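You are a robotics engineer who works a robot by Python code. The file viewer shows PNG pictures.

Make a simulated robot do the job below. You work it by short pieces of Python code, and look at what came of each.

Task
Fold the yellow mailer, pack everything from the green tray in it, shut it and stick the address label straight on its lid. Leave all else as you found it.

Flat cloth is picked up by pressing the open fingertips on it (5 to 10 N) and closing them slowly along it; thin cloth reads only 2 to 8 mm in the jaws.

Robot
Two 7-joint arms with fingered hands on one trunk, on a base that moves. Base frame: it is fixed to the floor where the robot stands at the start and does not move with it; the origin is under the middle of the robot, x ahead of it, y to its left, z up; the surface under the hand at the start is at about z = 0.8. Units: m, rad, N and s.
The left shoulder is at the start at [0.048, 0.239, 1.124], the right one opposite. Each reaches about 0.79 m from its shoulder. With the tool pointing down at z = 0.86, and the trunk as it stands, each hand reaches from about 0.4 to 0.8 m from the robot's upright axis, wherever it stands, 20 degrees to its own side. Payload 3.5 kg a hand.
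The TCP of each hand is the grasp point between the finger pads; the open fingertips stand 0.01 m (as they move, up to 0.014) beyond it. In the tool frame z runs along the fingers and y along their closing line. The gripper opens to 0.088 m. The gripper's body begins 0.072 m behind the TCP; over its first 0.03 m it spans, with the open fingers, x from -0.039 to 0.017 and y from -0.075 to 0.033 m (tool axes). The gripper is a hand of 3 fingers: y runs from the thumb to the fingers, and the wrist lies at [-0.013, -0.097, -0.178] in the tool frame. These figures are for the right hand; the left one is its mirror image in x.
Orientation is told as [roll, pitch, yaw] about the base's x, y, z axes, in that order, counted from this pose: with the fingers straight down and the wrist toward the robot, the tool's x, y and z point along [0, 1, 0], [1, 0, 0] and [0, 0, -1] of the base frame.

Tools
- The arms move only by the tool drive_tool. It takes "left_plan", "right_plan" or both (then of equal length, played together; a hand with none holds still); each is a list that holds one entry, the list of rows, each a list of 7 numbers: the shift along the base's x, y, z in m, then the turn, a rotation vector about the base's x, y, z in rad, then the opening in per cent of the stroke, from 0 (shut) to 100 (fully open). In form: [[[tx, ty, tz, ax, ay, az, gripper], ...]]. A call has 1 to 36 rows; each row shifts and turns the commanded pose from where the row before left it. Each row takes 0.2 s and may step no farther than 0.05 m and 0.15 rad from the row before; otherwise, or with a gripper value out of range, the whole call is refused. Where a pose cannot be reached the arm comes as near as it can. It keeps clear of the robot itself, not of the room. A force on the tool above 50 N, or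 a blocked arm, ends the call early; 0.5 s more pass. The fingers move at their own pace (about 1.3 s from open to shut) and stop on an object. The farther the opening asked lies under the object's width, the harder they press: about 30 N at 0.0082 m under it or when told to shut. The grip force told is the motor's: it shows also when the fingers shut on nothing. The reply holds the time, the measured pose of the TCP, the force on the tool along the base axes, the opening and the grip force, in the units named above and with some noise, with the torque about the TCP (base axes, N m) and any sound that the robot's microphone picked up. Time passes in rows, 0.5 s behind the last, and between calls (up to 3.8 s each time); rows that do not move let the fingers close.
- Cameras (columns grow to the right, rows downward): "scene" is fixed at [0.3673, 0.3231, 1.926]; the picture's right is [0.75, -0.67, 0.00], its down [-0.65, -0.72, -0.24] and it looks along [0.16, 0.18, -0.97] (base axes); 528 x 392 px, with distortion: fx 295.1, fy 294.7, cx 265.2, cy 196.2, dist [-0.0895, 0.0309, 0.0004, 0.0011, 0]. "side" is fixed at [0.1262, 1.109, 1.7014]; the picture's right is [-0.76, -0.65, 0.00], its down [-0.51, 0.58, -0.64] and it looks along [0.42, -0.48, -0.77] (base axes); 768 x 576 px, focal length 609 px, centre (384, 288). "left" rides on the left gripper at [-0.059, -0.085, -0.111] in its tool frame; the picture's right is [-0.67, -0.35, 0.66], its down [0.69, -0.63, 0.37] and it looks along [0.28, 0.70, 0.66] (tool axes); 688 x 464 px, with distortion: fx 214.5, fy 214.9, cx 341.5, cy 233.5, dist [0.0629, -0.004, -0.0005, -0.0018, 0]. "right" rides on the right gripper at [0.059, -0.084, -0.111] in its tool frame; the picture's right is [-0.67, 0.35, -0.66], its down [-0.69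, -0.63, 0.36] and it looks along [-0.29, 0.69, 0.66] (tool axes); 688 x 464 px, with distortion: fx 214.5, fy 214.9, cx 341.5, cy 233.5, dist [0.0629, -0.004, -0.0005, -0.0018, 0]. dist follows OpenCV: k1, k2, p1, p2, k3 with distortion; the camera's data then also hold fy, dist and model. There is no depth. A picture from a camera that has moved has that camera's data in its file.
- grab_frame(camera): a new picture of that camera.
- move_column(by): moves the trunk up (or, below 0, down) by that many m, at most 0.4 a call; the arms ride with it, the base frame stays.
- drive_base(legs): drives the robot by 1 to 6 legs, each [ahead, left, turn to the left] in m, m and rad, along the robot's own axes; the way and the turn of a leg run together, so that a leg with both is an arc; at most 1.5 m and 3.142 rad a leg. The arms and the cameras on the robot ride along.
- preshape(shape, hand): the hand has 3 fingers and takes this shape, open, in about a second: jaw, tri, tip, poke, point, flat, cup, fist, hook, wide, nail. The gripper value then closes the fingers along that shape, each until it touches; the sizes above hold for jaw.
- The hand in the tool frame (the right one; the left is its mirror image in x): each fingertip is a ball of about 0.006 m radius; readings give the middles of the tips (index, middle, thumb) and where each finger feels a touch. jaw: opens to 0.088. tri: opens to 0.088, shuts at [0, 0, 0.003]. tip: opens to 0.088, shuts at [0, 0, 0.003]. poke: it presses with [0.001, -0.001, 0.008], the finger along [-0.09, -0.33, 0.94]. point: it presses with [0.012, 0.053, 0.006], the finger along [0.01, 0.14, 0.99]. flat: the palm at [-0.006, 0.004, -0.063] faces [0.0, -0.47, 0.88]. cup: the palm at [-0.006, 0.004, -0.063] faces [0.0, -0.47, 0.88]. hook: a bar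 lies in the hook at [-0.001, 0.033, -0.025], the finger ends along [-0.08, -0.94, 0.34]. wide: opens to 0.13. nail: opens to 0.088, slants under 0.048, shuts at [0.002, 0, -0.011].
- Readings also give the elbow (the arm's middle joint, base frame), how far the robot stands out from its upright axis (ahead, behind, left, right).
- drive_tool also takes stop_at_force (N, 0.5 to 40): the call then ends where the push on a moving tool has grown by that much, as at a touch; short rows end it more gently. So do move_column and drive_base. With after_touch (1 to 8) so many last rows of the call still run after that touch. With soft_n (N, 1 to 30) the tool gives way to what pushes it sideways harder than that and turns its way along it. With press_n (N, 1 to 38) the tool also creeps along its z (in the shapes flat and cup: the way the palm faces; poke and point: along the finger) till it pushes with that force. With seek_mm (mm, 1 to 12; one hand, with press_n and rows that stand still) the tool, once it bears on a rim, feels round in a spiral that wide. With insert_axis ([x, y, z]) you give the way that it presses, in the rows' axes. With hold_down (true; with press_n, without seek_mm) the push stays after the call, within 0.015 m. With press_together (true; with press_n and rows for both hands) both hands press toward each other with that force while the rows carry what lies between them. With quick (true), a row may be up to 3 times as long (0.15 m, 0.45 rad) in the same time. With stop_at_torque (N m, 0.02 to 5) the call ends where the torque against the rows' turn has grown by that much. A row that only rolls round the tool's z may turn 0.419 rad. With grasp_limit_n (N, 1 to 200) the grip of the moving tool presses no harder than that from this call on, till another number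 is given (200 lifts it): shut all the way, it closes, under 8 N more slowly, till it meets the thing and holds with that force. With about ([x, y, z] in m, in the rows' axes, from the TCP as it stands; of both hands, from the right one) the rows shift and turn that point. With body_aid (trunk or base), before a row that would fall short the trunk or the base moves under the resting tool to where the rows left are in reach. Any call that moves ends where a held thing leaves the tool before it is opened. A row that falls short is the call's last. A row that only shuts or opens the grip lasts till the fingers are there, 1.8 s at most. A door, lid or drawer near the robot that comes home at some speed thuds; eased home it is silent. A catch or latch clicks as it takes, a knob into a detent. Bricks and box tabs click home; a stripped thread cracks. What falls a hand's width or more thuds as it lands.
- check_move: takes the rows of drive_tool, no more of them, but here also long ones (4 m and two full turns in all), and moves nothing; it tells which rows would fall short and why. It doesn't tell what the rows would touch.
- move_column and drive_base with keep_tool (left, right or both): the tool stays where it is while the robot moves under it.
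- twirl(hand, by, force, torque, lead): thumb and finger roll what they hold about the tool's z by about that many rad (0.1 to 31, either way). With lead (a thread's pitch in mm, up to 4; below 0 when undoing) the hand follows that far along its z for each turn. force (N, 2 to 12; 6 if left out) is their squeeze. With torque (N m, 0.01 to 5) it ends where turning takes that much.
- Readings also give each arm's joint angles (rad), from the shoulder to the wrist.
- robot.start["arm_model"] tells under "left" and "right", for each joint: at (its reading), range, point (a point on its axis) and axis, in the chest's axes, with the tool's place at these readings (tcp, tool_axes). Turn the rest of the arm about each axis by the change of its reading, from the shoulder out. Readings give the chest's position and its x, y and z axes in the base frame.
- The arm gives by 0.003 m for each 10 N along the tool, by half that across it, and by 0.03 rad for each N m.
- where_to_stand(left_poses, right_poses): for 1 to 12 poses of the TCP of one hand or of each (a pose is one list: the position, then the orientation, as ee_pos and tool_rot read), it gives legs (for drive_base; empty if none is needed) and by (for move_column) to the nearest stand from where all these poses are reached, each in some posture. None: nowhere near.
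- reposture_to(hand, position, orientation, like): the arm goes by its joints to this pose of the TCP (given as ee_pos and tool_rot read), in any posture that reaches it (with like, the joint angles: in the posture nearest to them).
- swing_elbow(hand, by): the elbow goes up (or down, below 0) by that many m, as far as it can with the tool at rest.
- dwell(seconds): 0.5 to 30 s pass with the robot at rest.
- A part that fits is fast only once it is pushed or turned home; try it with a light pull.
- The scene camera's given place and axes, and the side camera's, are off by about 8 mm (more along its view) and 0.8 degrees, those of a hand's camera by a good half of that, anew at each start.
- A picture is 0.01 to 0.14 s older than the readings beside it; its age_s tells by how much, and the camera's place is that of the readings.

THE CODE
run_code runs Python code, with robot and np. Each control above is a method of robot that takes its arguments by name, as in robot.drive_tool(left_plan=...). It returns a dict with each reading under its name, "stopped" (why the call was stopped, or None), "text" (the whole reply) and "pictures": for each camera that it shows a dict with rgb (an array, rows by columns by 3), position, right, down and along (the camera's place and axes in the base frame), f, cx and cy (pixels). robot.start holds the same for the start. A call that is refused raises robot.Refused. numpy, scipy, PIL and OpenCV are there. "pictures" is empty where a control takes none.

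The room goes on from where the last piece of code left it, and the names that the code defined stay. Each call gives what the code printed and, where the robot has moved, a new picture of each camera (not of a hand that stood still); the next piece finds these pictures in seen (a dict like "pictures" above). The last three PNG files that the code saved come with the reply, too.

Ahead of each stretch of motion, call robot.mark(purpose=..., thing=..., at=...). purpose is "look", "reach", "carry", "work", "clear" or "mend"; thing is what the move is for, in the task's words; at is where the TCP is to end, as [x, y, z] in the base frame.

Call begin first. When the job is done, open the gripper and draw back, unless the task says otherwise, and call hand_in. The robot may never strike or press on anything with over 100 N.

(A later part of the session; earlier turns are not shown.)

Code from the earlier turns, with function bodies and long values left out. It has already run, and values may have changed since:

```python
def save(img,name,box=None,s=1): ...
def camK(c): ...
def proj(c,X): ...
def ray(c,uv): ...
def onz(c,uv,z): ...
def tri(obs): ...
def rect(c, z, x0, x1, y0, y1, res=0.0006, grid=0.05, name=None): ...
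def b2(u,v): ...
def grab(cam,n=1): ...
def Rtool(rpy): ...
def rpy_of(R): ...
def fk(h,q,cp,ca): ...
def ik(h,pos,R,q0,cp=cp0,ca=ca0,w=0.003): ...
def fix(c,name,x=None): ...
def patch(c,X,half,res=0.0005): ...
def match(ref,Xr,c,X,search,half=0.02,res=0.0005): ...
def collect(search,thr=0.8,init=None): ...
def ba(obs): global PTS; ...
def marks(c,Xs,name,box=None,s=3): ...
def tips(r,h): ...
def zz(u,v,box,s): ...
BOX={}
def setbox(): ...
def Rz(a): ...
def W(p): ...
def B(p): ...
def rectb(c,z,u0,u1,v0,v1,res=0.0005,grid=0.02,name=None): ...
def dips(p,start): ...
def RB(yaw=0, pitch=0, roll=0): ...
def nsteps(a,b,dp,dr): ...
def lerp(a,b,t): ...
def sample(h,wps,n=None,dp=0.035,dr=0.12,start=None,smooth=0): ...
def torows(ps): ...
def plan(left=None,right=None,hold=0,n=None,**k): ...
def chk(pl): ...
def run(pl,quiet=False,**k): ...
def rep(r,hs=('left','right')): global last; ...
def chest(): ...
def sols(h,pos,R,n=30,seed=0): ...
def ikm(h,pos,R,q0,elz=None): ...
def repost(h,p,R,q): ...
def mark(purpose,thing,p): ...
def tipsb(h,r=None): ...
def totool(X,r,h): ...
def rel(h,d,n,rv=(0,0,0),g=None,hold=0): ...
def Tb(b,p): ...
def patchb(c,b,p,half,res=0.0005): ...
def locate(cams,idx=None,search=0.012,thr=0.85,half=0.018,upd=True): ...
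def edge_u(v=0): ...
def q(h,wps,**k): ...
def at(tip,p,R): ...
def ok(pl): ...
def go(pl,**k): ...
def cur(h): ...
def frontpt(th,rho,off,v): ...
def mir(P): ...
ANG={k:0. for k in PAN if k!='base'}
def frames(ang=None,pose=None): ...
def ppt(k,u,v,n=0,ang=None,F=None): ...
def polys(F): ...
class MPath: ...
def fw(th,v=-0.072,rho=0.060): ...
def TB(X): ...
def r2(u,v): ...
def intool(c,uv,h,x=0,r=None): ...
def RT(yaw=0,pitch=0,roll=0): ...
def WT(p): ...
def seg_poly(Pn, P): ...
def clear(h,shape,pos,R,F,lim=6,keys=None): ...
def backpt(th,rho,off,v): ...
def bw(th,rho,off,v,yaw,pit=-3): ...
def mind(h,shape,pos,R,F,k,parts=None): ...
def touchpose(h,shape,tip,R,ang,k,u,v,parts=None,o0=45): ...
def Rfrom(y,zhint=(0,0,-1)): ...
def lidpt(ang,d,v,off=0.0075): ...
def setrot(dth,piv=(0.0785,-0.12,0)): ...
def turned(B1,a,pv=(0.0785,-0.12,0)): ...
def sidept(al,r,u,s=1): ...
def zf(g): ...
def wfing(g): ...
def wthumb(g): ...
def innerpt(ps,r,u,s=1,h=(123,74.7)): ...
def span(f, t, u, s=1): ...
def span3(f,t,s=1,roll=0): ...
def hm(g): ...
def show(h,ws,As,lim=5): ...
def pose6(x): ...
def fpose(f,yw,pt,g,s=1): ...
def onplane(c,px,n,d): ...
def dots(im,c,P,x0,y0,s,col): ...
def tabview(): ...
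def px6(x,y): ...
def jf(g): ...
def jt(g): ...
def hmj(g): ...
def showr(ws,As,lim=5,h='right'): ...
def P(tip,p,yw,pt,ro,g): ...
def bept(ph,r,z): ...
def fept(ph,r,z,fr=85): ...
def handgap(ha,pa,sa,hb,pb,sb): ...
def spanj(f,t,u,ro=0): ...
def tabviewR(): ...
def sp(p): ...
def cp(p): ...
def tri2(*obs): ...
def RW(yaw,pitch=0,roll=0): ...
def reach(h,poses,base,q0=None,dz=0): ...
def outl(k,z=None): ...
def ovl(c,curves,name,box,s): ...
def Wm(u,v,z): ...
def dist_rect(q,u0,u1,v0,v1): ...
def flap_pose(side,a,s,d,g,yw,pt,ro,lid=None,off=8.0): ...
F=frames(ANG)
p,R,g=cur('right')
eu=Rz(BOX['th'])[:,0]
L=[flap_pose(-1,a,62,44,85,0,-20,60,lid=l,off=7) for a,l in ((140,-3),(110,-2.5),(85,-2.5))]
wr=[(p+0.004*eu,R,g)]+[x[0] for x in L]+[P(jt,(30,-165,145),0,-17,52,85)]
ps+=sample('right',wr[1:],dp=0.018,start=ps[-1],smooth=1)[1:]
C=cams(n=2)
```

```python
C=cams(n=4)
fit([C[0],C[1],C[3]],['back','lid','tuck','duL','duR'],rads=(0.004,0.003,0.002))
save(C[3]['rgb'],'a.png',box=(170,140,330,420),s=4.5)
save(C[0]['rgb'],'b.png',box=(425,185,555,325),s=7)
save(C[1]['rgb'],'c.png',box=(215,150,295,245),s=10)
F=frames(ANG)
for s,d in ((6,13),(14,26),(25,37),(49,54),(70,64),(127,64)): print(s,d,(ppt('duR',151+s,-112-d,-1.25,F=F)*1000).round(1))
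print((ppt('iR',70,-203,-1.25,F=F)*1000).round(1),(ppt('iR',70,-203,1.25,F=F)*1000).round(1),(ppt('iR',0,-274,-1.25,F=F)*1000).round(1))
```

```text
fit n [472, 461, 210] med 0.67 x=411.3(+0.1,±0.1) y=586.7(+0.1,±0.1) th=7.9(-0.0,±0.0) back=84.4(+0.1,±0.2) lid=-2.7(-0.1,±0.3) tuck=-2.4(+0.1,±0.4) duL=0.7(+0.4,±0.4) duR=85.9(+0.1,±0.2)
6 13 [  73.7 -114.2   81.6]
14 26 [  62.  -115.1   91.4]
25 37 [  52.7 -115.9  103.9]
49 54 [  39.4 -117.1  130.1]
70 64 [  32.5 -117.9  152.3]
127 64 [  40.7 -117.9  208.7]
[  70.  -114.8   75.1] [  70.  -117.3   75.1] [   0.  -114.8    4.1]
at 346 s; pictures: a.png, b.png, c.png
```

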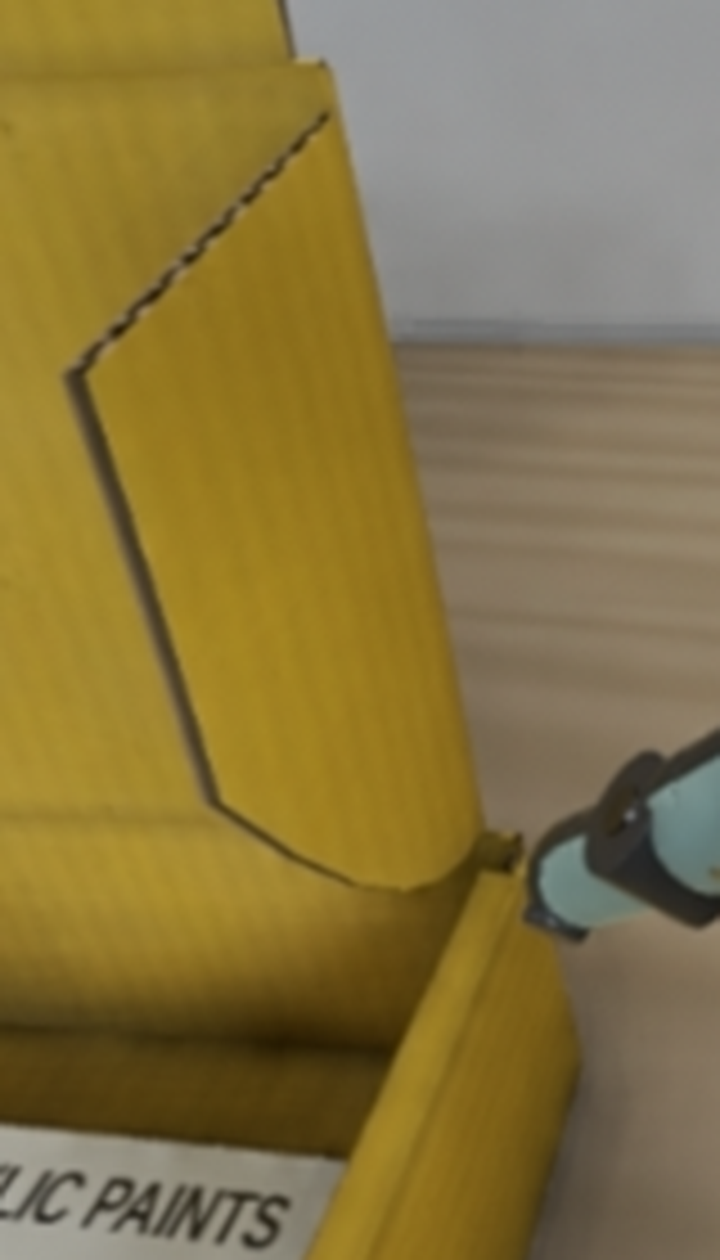

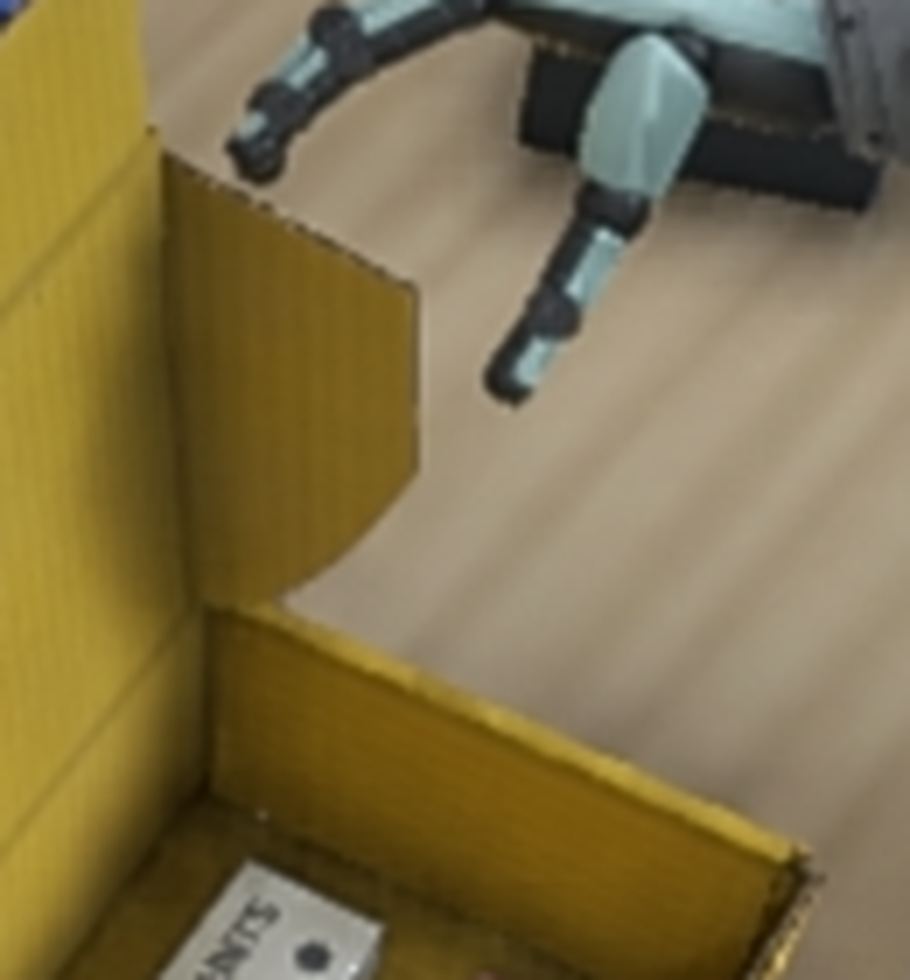

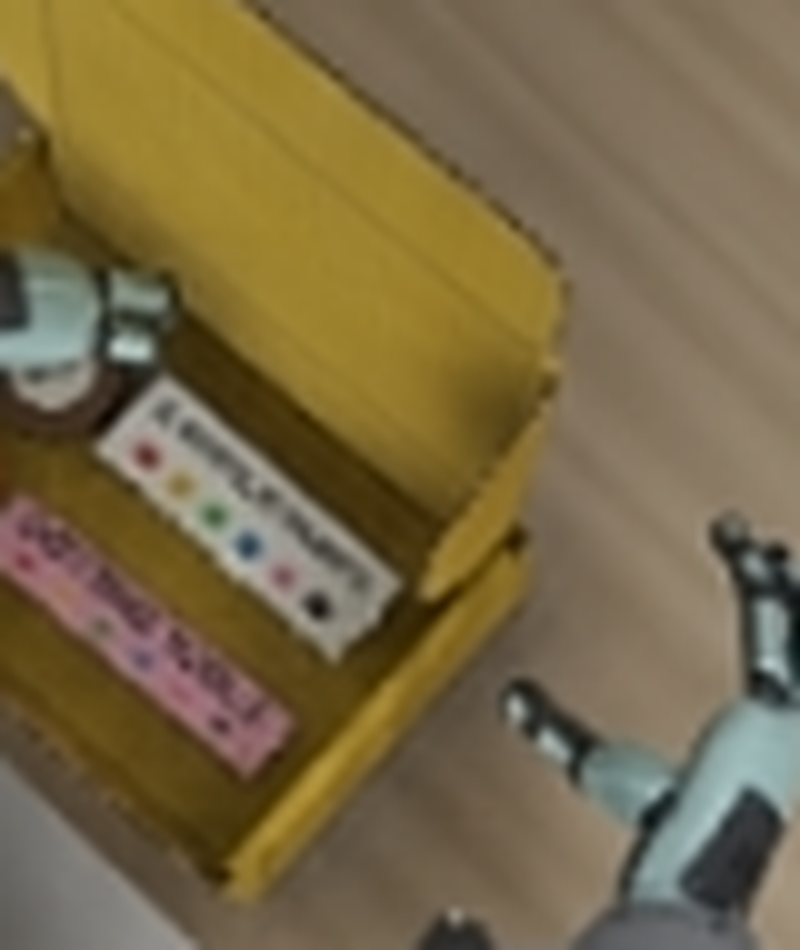

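```python
seq=[(88,85,-18,12),(110,85,-20,7),(140,75,-20,7),(160,55,-15,7),(170,32,-10,7),(177,14,-5,7)]
L=[flap_pose(-1,a,66,42,g_,0,pt,56,lid=-3,off=o) for a,g_,pt,o in seq]
showr([x[0] for x in L],[x[1] for x in L],5)
ps=sample('right',[x[0] for x in L],dp=0.016,dr=0.1)
print([round(x[2]) for x in ps])
e=ps[-1]; ctr=W(ppt('lid',151+66,-70,0.5,ang=dict(ANG,lid=-3)))-e[1]@np.array([0,0,0.003]); print(((ctr-e[0])*1000).round(1))
```

```text
[  95. -139.  154.] [ -0. -18.  56.] 85 ['th-duR 4-']
[  94. -118.  155.] [ -0. -20.  56.] 85 ['th-duR -1-']
[ 99. -97. 153.] [ -0. -20.  56.] 75 ['th-duR -1-']
[103. -83. 148.] [ -0. -15.  56.] 55 ['th-duR -1-']
[101. -77. 145.] [ -0. -10.  56.] 32 ['th-duR -2-']
[ 98. -73. 142.] [ 0. -5. 56.] 14 ['th-lid 1+', 'th-duR -2-']
[85, 85, 85, 85, 84, 77, 60, 35, 14]
[-3.7  0.4 -1.6]
at 346 s; pictures: none, as the robot has not moved
```

```python
ps=sample('right',[x[0] for x in L]+[(ctr,e[1],0)],dp=0.012,dr=0.07)
mark('work','right side flap of the mailer lid, pinch its crease flat',ctr)
pl={'right':torows(ps+[ps[-1]]*2)}
r=go(pl,grasp_limit_n=10)
C=cams(n=2)
ANG.update(duR=176,lid=-3)
fit([C[0],C[1],C[3]],['back','lid','tuck','duL','duR'],rads=(0.006,0.004,0.003))
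views(C,(3,))
```

```text
t 349.3 stopped None ["right joints allow a turn about the tool's z of: [1.571, -1.571]"]
  right uvz [ 93.6 -72.8 141.3] y/p/r [ 0.  -5.1 56.3] F [-0.9 -0.1 -0.9] w 0.0366 g 5.1 [('right_touch', [None, None, [0.001, -0.0186, 0.0052]])]
fit n [458, 426, 203] med 0.71 x=411.1(-0.3,±0.1) y=586.8(+0.0,±0.1) th=7.8(-0.1,±0.1) back=84.5(+0.1,±0.2) lid=-5.2(-2.2,±0.3) tuck=-2.8(-0.4,±0.4) duL=-0.9(-1.6,±0.4) duR=175.7(-0.3,±0.4)
at 350 s; pictures: scene, right, side, a.png
```

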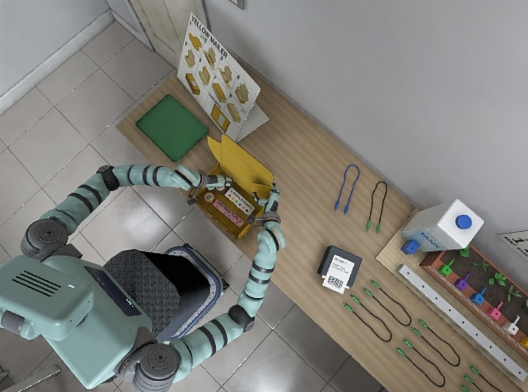

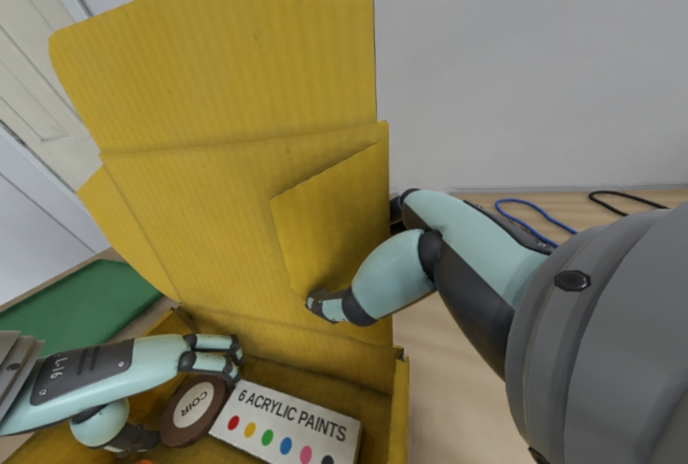

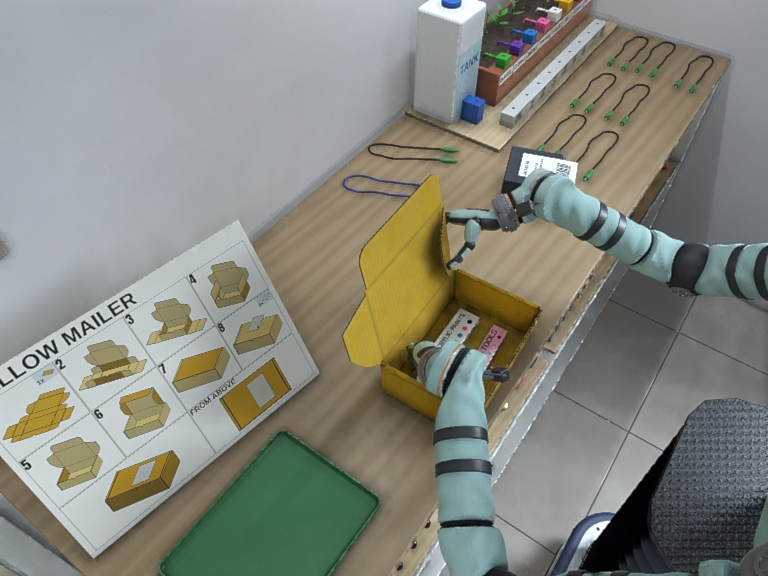

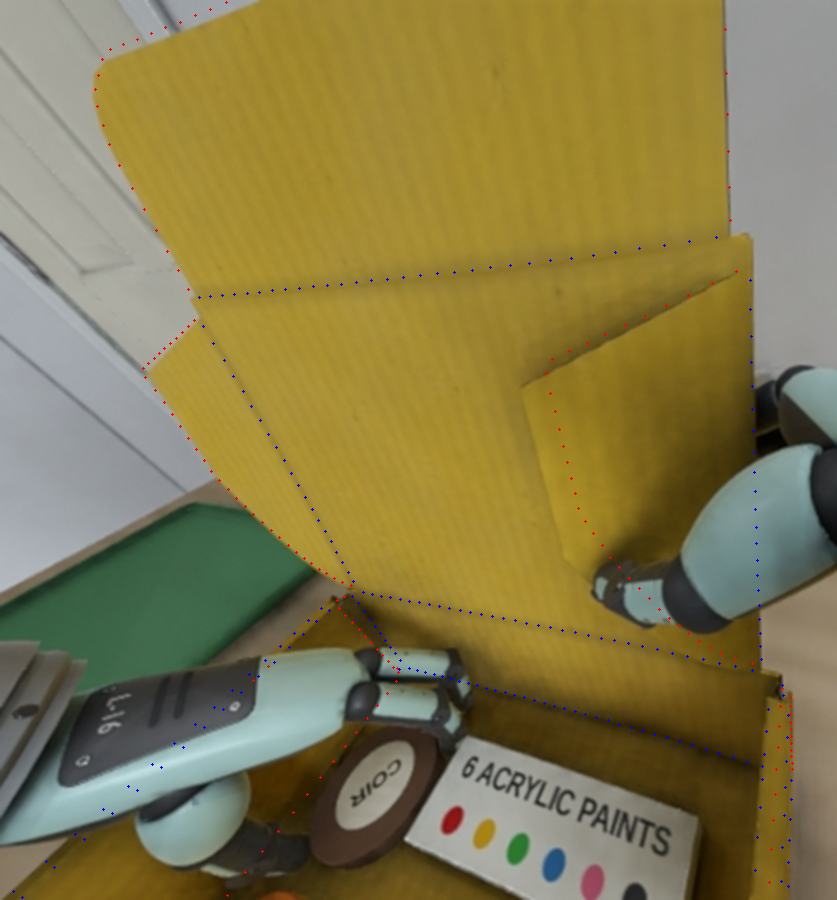

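```python
r=run({'right':[[0,0,0,0,0,0,0]]},grasp_limit_n=14)
print(tipsb('right'))
C=cams(n=2)
ANG.update(duR=170)
fit([C[0],C[1],C[3]],['back','lid','tuck','duL','duR'],rads=(0.008,0.006,0.004,0.003))
views(C,(3,))
F=frames(ANG)
for k in ('lid','duR'): print(k,(((B(tips(last,'right'))-F[k][1])@F[k][0])*1000).round(1))
```

```text
t 351.2 stopped None ["right joints allow a turn about the tool's z of: [1.571, -1.571]"]
  right uvz [ 94.4 -72.3 141.1] y/p/r [ 0.1 -5.1 56.3] F [-0.8  1.8 -0.1] w 0.0175 g 10.6 [('right_touch', [[0.0057, 0.0048, 0.0009], None, [-0.0002, -0.0053, 0.0021]])]
[[103.3 -68.5 144.7]
 [106.3 -76.8 133.4]
 [ 85.  -70.3 140. ]]
fit n [468, 421, 194] med 0.69 x=411.1(+0.1,±0.1) y=586.5(-0.2,±0.1) th=8.0(+0.2,±0.0) back=84.7(+0.2,±0.2) lid=-4.6(+0.7,±0.3) tuck=-1.6(+1.2,±0.3) duL=-1.3(-0.4,±0.2) duR=171.7(+1.7,±0.4)
lid [[223.8 -68.6  -5.4]
 [213.2 -76.9 -10.3]
 [216.  -70.3  11.9]]
duR [[ 223.8 -154.2   11.6]
 [ 213.2 -145.3   15.2]
 [ 216.  -154.9   -5.8]]
at 351 s; pictures: scene, right, side, a.png
```

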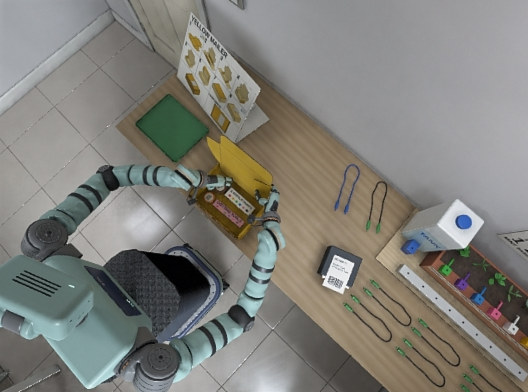

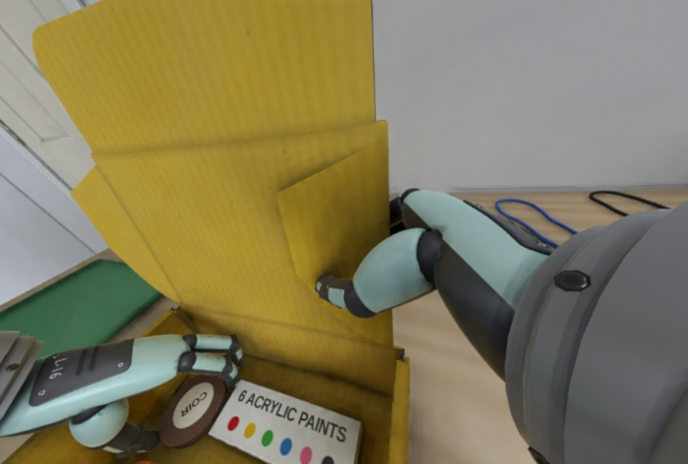

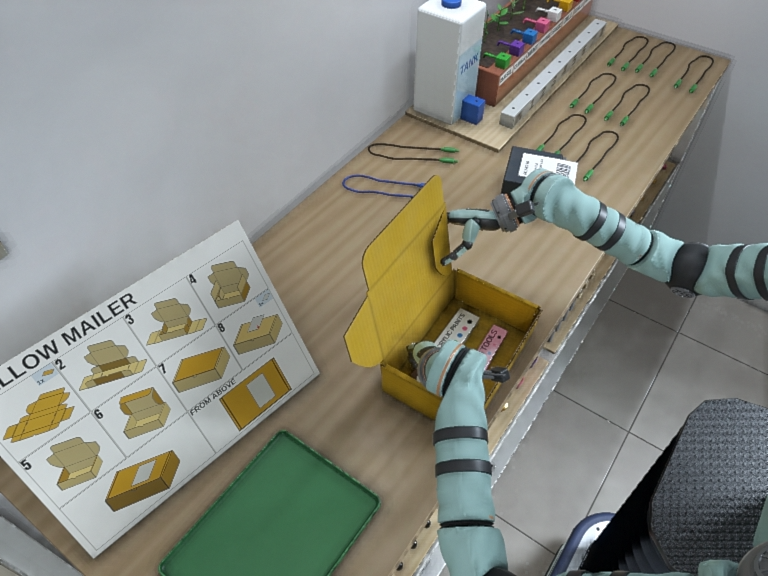

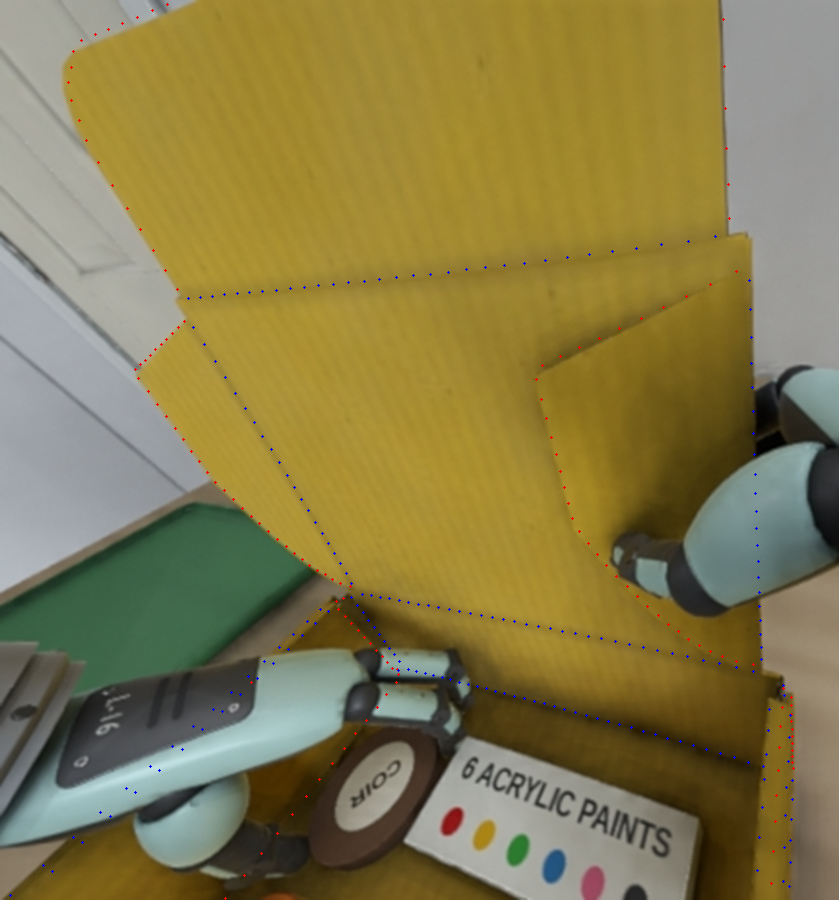

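```python
seq=[(168,22,-7),(155,45,-12),(130,62,-16),(100,70,-16)]
L=[flap_pose(-1,a,66,42,g_,0,pt,56,lid=-3.5,off=8) for a,g_,pt in seq]
wr=[x[0] for x in L]+[P(jt,(32,-150,143),0,-14,50,70)]
ps=sample('right',wr,dp=0.014,dr=0.08)
print([round(x[2]) for x in ps])
mark('clear','right side flap of the mailer lid',wr[-1][0])
r=go({'right':torows(ps)})
C=cams(n=3)
ANG.update(duR=88,lid=-3)
fit([C[0],C[1],C[3]],['back','lid','tuck','duL','duR'],rads=(0.008,0.005,0.003,0.002))
views(C,(3,))
```

```text
[0, 33, 49, 61, 66, 70, 70, 70, 70]
t 353.2 stopped None ["right joints allow a turn about the tool's z of: [1.396, -2.269]"]
  right uvz [  67.5 -159.4  148.6] y/p/r [ -0.1 -14.   50. ] F [ 0.1  0.5 -0.6] w 0.0604 g 0.0 
fit n [468, 459, 221] med 0.69 x=411.2(+0.1,±0.1) y=586.8(+0.2,±0.1) th=7.8(-0.2,±0.0) back=84.2(-0.5,±0.2) lid=-2.4(+0.6,±0.3) tuck=-2.6(-1.0,±0.4) duL=-0.4(+0.9,±0.3) duR=92.2(+4.2,±0.3)
at 353 s; pictures: scene, right, side, a.png
```

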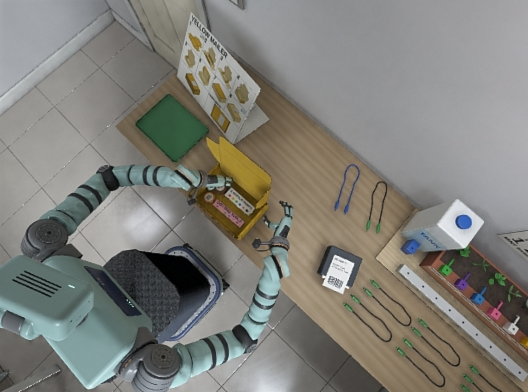

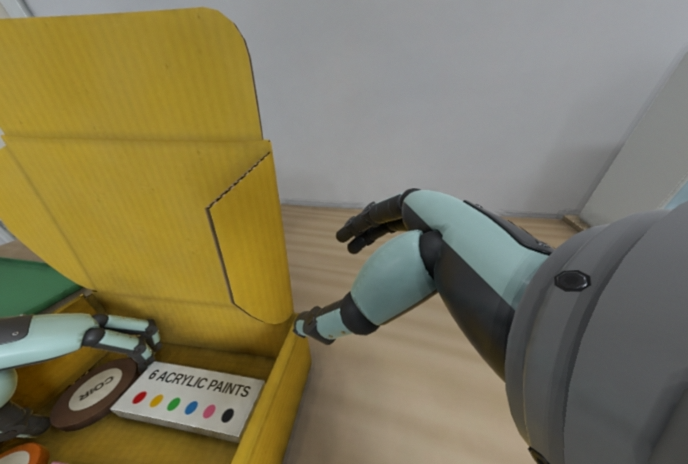

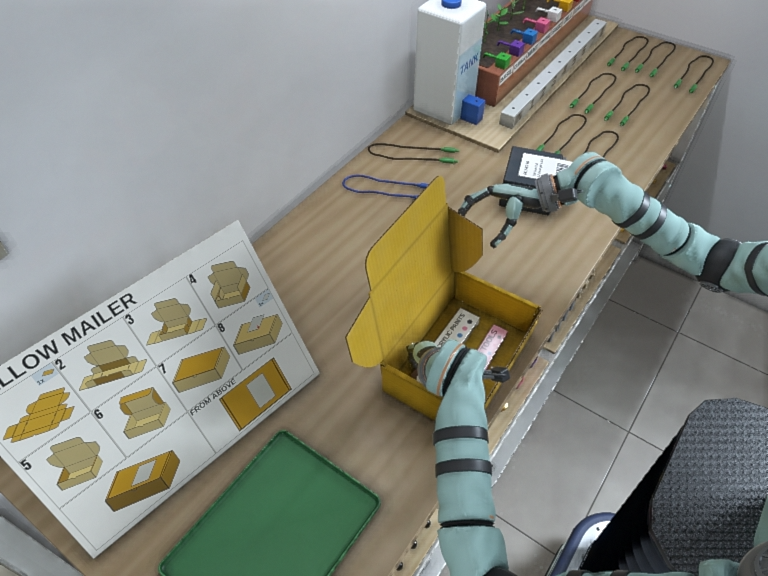

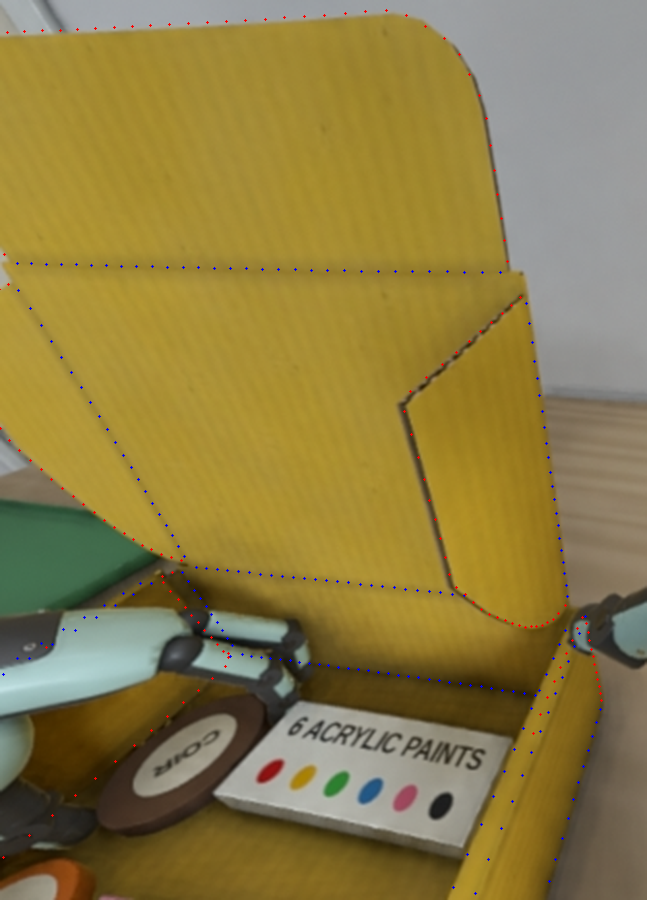

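```python
cA=np.array([0.58,0.768,0.80]); cn=np.cross(np.array([0.60,1.185,0.80])-cA,np.array([0.724,0.758,1.063])-cA); cn/=np.linalg.norm(cn); cn*=-np.sign(cn[0])
def hpts(h,x,shape):
    mx=np.array([-1 if h=='left' else 1,1,1]); t=np.linspace(0,1,8)[:,None]
    return [(k,(np.array(a)*(1-t)+np.array(b)*t)*mx/1000@x[1].T+x[0],r) for k,(a,b,r) in shape.items()]
def cardgap(x): return round(min((((X-cA)@cn).min()*1000-r) for k,X,r in hpts('left',x,hm(x[2]))))
def ikseq(h,ps):
    q_=np.array(last[h+'_joint angles']); o=[]
    for x in ps:
        q_,e,m,el=ikm(h,x[0],x[1],q_); o.append('%.0f/%.1f'%(e*1000,m))
    return ' '.join(o),q_.round(2)
p,R,g=cur('left')
SL,_=flap_pose(1,-1,58,46,57,0,0,-60,off=19)
x0=ppt('duL',151+58,112+46,-19)*1000
wl=[(p+[0,0,0.012],R,44),(Wm(14,74,92),R,44),(Wm(10,110,118),RB(-28,0,-10),46),(Wm(25,215,135),RB(-12,0,-35),54),P(wthumb,(x0[0]-10,215,x0[2]+5),-2,0,-56,57),P(wthumb,(x0[0]+2,195,x0[2]+2),0,0,-60,57),SL]
wr=[P(jt,(-20,-152,140),0,-10,38,55),(Wm(-30,-110,125),RB(0,-3,18),43),(Wm(-32,-55,100),RB(0,0,3),43),(Wm(-32,-50,70),RB(0),43),(Wm(-32,-50,28),RB(0),43)]
n=max(len(sample('left',wl,dp=0.03)),len(sample('right',wr,dp=0.03)))-1
pl_=sample('left',wl,n=n,smooth=1); pr_=sample('right',wr,n=n,smooth=1)
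for a,b in zip(pl_,pr_):
    print((B(a[0])*1000).round(),clear('left',hm(a[2]),a[0],a[1],frames(ANG),9),cardgap(a),'|',(B(b[0])*1000).round(),clear('right',hmj(b[2]),b[0],b[1],frames(ANG),9),handgap('left',a,hm(a[2]),'right',b,hmj(b[2])))
print(ikseq('left',pl_)); print(ikseq('right',pr_))
print(ok({'left':torows(pl_),'right':torows(pr_)}))
rectb(C[0],0.016,-0.1,0.1,-0.14,0.14,res=0.0003,grid=0.01,name='b.png');
```

```text
[23. 71.  6.] ['idx2-base -6+', 'idx2-table -2', 'mid2-base -6+', 'mid2-table -2', 'th-base -6+', 'th-table -2'] 97 | [  68. -159.  149.] [] (192, 'palm-th')
[20. 72. 38.] [] 114 | [  48. -159.  148.] [] (188, 'palm-th')
[17. 74. 69.] [] 132 | [  29. -158.  147.] [] (191, 'palm-th')
[14. 83. 93.] [] 147 | [  12. -155.  145.] [] (198, 'idx1-idx2')
[ 12.  99. 109.] [] 158 | [   1. -147.  142.] [] (208, 'idx1-idx2')
[ 12. 119. 118.] [] 164 | [  -6. -138.  138.] [] (221, 'idx2-idx2')
[ 14. 140. 123.] [] 167 | [ -14. -129.  133.] [] (234, 'idx2-idx2')
[ 18. 163. 127.] [] 168 | [ -22. -119.  129.] [] (250, 'idx2-idx2')
[ 21. 185. 130.] [] 170 | [ -28. -109.  124.] [] (265, 'cam-cam')
[ 29. 204. 133.] [] 166 | [-31. -95. 118.] [] (271, 'cam-cam')
[ 49. 213. 135.] [] 151 | [-31. -80. 111.] [] (270, 'cam-cam')
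[ 78. 215. 135.] [] 125 | [-32. -66. 103.] [] (269, 'th-idx1')
[110. 215. 135.] [] 97 | [-32. -56.  90.] [] (261, 'th-idx1')
[138. 210. 134.] [] 71 | [-32. -51.  71.] [] (255, 'th-palm')
[154. 190. 132.] [] 54 | [-32. -50.  49.] [] (241, 'th-palm')
[157. 160. 130.] [] 45 | [-32. -50.  28.] ['thenar-front 4+'] (217, 'th-palm')
('0/0.9 0/0.8 0/0.7 0/0.7 0/0.7 0/0.7 0/0.7 0/0.7 0/0.7 0/0.8 0/0.9 0/1.0 0/1.0 0/0.9 0/0.8 0/0.8', array([ 0.93,  0.43,  0.05,  1.11,  1.55, -1.23,  0.7 ]))
('0/0.8 0/0.7 0/0.6 0/0.5 0/0.5 0/0.5 0/0.4 0/0.4 0/0.4 0/0.4 0/0.5 0/0.5 0/0.5 0/0.6 0/0.6 0/0.6', array([ 1.1 ,  0.63, -1.06,  1.88,  1.06, -1.82,  1.87]))
True
at 353 s; pictures: scene, side, b.png
```

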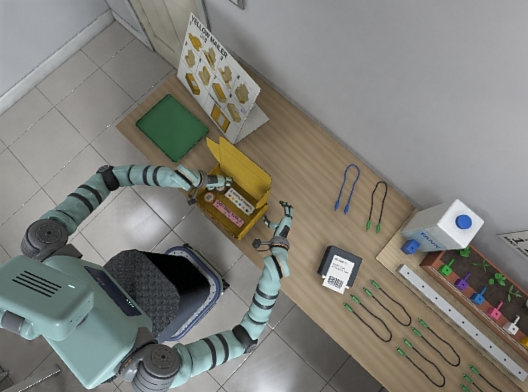

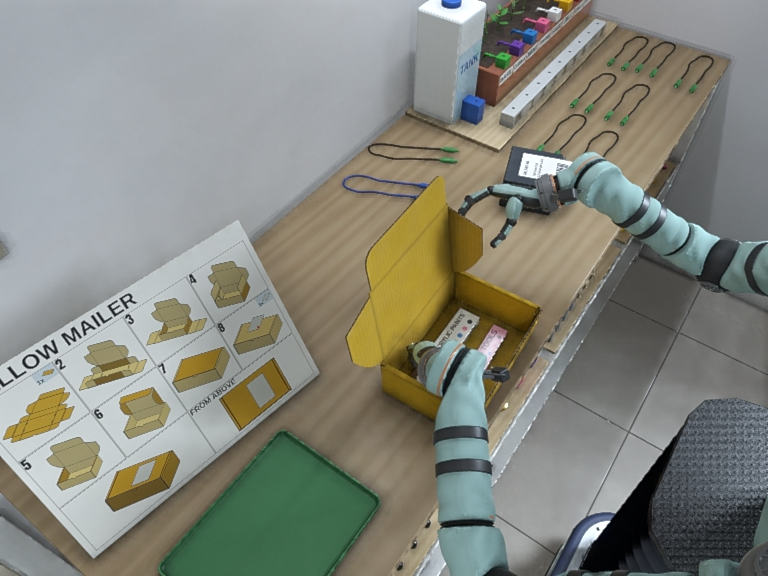

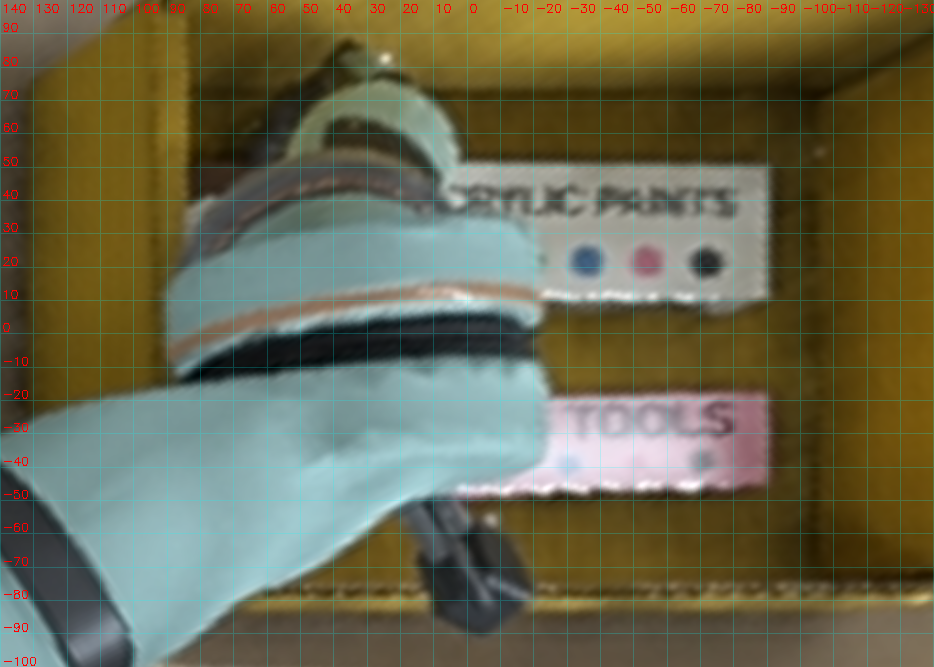

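```python
pre=[(p,R,44),(p+[0,0,0.008],R,44),(p+[0,0,0.024],R,44)]
pl_=pre+sample('left',wl[1:],n=n,smooth=1,start=pre[-1])[1:]
pr_=sample('right',wr,n=len(pl_)-1,smooth=1)
mark('reach','left side flap of the mailer lid; right hand to the mailer floor',SL[0])
r=go({'left':torows(pl_),'right':torows(pr_)})
print(tipsb('left'),tipsb('right'))
C=cams(n=2)
fit([C[0],C[1],C[2],C[3]],['back','lid','tuck','duL','duR'],rads=(0.006,0.004,0.003))
views(C,(2,3))
```

```text
t 357.6 stopped None ["left joints allow a turn about the tool's z of: [0.698, -1.396]", "right joints allow a turn about the tool's z of: [1.047, -5.236]"]
  left uvz [158.6 160.8 127.7] y/p/r [ -0.8  -0.3 -60.3] F [ 0.3  0.4 -0.3] w 0.0721 g 0.1 
  right uvz [-32.4 -50.1  28.5] y/p/r [ 0.1  0.3 -0.2] F [ 0.2 -0.3  0.2] w 0.0373 g 0.1 
[[202.2 155.5 130.6]
 [200.2 162.8 118.4]
 [115.  159.2 126.9]] [[ -7.8 -46.2  25.4]
 [ -7.5 -59.7  24.9]
 [-57.6 -50.   25.4]]
fit n [500, 496, 183, 164] med 0.73 x=409.7(-1.5,±0.1) y=587.3(+0.6,±0.1) th=7.6(-0.2,±0.0) back=84.5(+0.3,±0.1) lid=-3.1(-0.7,±0.2) tuck=-2.2(+0.4,±0.4) duL=-0.2(+0.1,±0.3) duR=92.3(+0.1,±0.3)
at 358 s; pictures: scene, right, left, side, a.png, b.png
```

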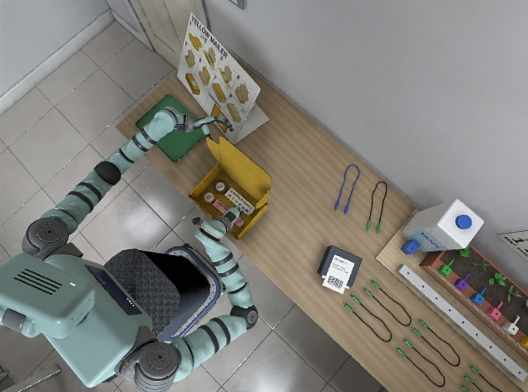

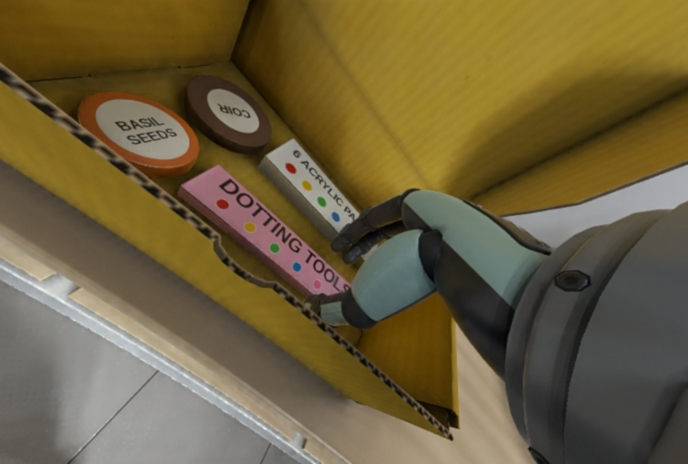

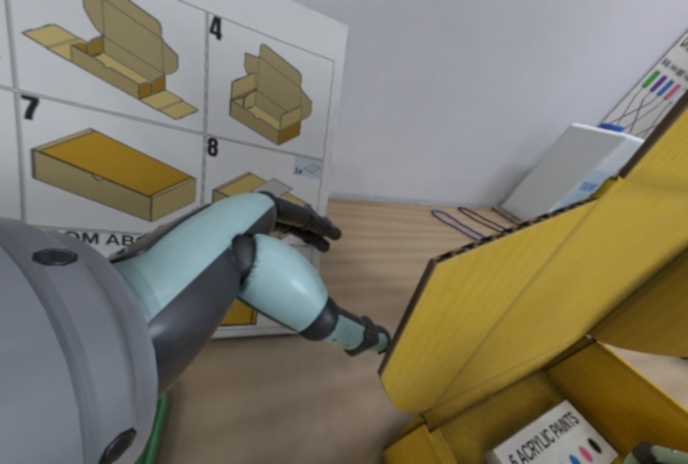

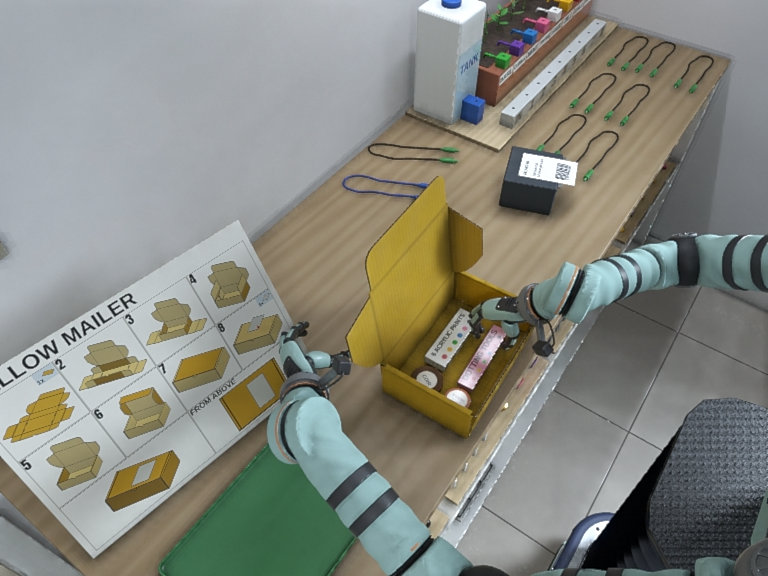

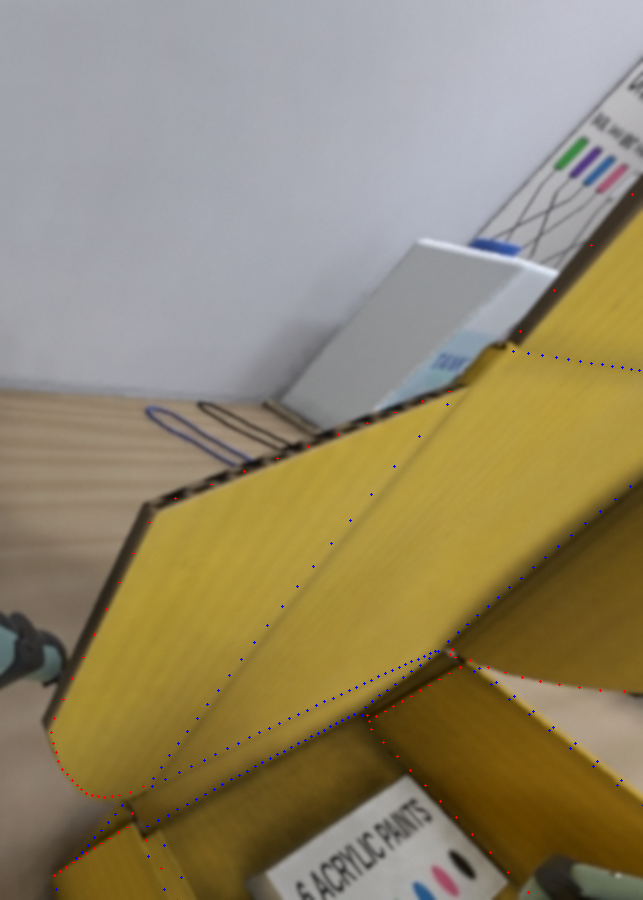

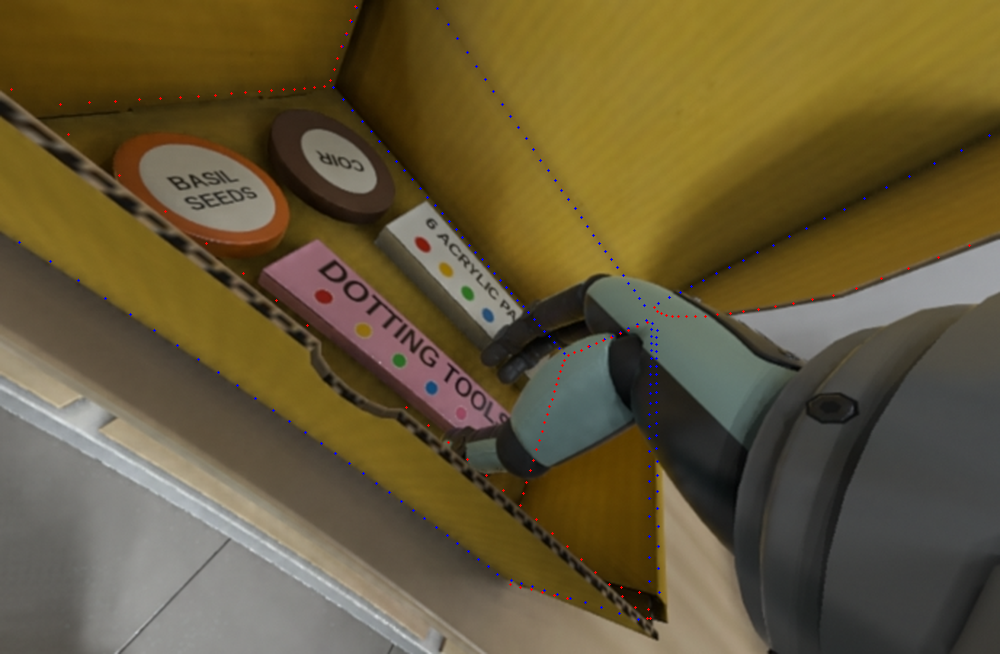

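```python
seqL=[(-1,58,57,0,-60,-2,8),(10,58,57,-3,-60,0,8),(25,58,57,-8,-60,1,8),(45,60,57,-14,-60,0.5,8),(65,70,57,-18,-62,-1,7.5),(90,92,57,-20,-66,-2.5,7),(115,110,57,-20,-70,-3,7),(140,115,48,-20,-72,-2,7),(158,115,32,-14,-72,-1,7),(170,115,16,-6,-72,0,7)]
LL=[flap_pose(1,a,s,44,g_,0,pt,ro,lid=l,off=o) for a,s,g_,pt,ro,l,o in seqL]
show('left',[x[0] for x in LL],[x[1] for x in LL],5); print(ikseq('left',[x[0] for x in LL]))
Rp=RB(0,-3,-72); pinch=(W(ppt('lid',151+115,70,3,ang=dict(ANG,lid=0)))-Rp@np.array([0,0,0.003]),Rp,0)
def tuck_pose(lid,th,r,v,g,yw,pt,ro=0,off=7.3):
    A=dict(lid=lid,tuck=th,duL=172 if lid<20 else 93)
    return P(jt,ppt('tuck',306+r,v,-off,ang=dict(ANG,**A))*1000,yw,pt,ro,g),A
seqT=[(0,-2,-10),(3,12,-10),(5,30,-12),(5,50,-14),(5,70,-15),(5,90,-15),(25,92,-18),(45,96,-20),(60,100,-20),(73,103,-20),(80,100,-20)]
for yw in (20,):
    LT=[tuck_pose(l,th,52,50,95,yw,pt) for l,th,pt in seqT]
    showr([x[0] for x in LT],[x[1] for x in LT],8); print(ikseq('right',[x[0] for x in LT]))
    for x,A in LT[:6]:
        pp_=(W(ppt('lid',151+115,70,3,ang=dict(ANG,lid=A['lid'])))-Rp@np.array([0,0,0.003]),Rp,0)
        print(handgap('left',pp_,hm(6),'right',x,hmj(x[2])),clear('left',hm(6),pp_[0],Rp,frames(dict(ANG,**A)),8,keys=['tuck']))
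for l,th,_ in seqT[6:]:
    print(l,th,(ppt('tuck',374,0,-1.25,ang=dict(ANG,lid=l,tuck=th))*1000).round(1))
print((ppt('front',-152.5,30,1.25)*1000).round(1))
```

```text
[145. 158. 131.] [  0.  -0. -60.] 57 ['th-duL -1-']
[134. 161. 134.] [ -0.  -3. -60.] 57 ['th-duL -1-']
[121. 163. 137.] [ -0.  -8. -60.] 57 ['th-duL -1-']
[106. 160. 142.] [ -0. -14. -60.] 57 ['th-duL -1-']
[ 97. 151. 155.] [  0. -18. -62.] 57 ['th-duL -1-']
[ 94. 135. 178.] [ -0. -20. -66.] 57 ['th-duL -1-']
[ 99. 116. 195.] [  0. -20. -70.] 57 ['th-duL -1-']
[101.  97. 197.] [  0. -20. -72.] 48 ['th-duL -1-']
[101.  82. 193.] [ -0. -14. -72.] 32 ['th-duL -1-']
[ 98.  74. 191.] [  0.  -6. -72.] 16 ['th-duL -2-']
('0/0.9 0/0.9 0/1.0 0/0.9 0/0.8 0/0.7 0/0.7 0/0.7 0/0.8 0/0.9', array([ 0.8 ,  0.59, -0.33,  1.64,  1.27, -0.78,  1.31]))
[158.  66. 290.] [ 20. -10.   0.] 95 ['th-tuck -3-']
[134.  66. 292.] [ 20. -10.   0.] 95 ['th-tuck -1-']
[111.  66. 290.] [ 20. -12.   0.] 95 ['th-tuck -1-']
[ 95.  66. 282.] [ 20. -14.   0.] 95 ['th-tuck -1-']
[ 83.  66. 269.] [ 20. -15.   0.] 95 ['th-tuck -1-']
[ 77.  66. 251.] [ 20. -15.   0.] 95 ['th-tuck -1-']
[ 24.  65. 225.] [ 20. -18.  -0.] 95 ['th-tuck -1-']
[-14.  65. 180.] [ 20. -20.   0.] 95 ['th-tuck -1-']
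[-28.  65. 139.] [ 20. -20.   0.] 95 ['th-tuck -1-']
[-32.  65. 102.] [ 20. -20.   0.] 95 ['idx2-lid 1-', 'mid2-lid 3-', 'thenar-lid 7+', 'thenar-tuck 6-', 'th-front 4+', 'th-tuck -1-']
[-35.  65.  83.] [ 20. -20.   0.] 95 ['idx2-lid -7-', 'mid2-lid -6-', 'thenar-lid 4+', 'thenar-tuck 3-', 'th-front -3+', 'th-tuck -1-']
('0/0.7 0/0.8 0/0.8 0/0.9 0/0.9 0/0.9 0/0.7 0/0.6 0/0.5 0/0.6 0/0.6', array([ 0.99,  0.36, -0.96,  1.93,  0.59, -1.67,  1.5 ]))
(73, 'idx2-th') []
(76, 'idx2-th') []
(76, 'idx2-th') []
(69, 'th-th') []
(60, 'th-th') []
(43, 'idx1-idx2') []
25 92 [-30.2   0.  196.1]
45 96 [-61.8   0.  145.7]
60 100 [-71.2   0.  102.9]
73 103 [-70.3   0.   66.2]
80 100 [-71.7   0.   47.6]
[-81.7  30.   74.2]
at 358 s; pictures: none, as the robot has not moved
```

```python
mark('work','yellow mailer, hold it down by its floor',Wm(-32,-50,11))
r=go(plan(right=[(Wm(-31,-50,13.5),RB(0),43)],dp=0.005),stop_at_force=4)
if B(last['right_ee_pos'])[2]<0.016:
    r=run({'right':[[0,0,0,0,0,0,43]]*4},press_n=18,hold_down=True)
    print(tipsb('right'))
    mark('work','left side flap of the mailer lid, fold it in',LL[7][0][0])
    r=go(plan(left=[x[0] for x in LL[:8]],dp=0.012,dr=0.08))
    print(tipsb('left')); rep(r,['right'])
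C=cams(n=2)
ANG.update(duL=140,lid=-3)
fit([C[0],C[1],C[2]],['back','lid','tuck','duL','duR'],rads=(0.01,0.006,0.004,0.003))
views(C,(0,2))
```

```text
t 358.9 stopped None ["right joints allow a turn about the tool's z of: [1.047, -5.236]"]
  right uvz [-30.5 -51.1  13.5] y/p/r [ 0.2 -0.2  0.1] F [-0.3  0.3  1. ] w 0.0374 g 0.1 [('right_touch', [None, [-0.0089, 0.0418, -0.0044], None])]
t 359.9 stopped None ["right joints allow a turn about the tool's z of: [1.047, -5.236]"]
  right uvz [-30.3 -49.8  12.4] y/p/r [ 0.2 -0.3  0.3] F [ 0.5 -0.1 17.9] w 0.0388 g 0.1 [('right_touch', [[0.0081, 0.0266, 0.0097], [-0.0085, 0.0247, 0.0097], [0.0033, -0.029, 0.0092]])]
[[ -5.6 -45.9   9.5]
 [ -5.  -59.2   9.5]
 [-56.1 -49.9  10.4]]
t 363.0 stopped None ["left joints allow a turn about the tool's z of: [0.524, -1.396]"]
  left uvz [ 98.4  96.8 196.9] y/p/r [  0.9 -19.  -71.6] F [ 1.3 -0.1  0.6] w 0.0681 g 7.7 [('left_touch', [None, None, [-0.0007, -0.0411, -0.0452]])]
[[131.8 102.5 203.3]
 [133.4 109.  190.2]
 [ 70.6  83.2 192.8]]
t 363.0 stopped None ["left joints allow a turn about the tool's z of: [0.524, -1.396]"]
  right uvz [-32.  -49.8  13.4] y/p/r [ 0.  -0.2  0.2] F [-0.7  0.6 17.2] w 0.0385 g 0.1 [('right_touch', [[0.008, 0.025, 0.0103], [-0.0076, 0.0241, 0.01], [0.002, -0.0292, 0.0101]])]
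fit n [214, 379, 76] med 0.9 x=406.9(-2.8,±0.1) y=588.0(+0.7,±0.2) th=9.1(+1.5,±0.1) back=89.4(+4.9,±0.2) lid=-1.6(+1.4,±0.7) tuck=-16.0(-13.8,±1.5) duL=165.5(+25.5,±1.1) duR=86.5(-5.9,±0.9)
at 363 s; pictures: scene, right, left, side, a.png, b.png
```

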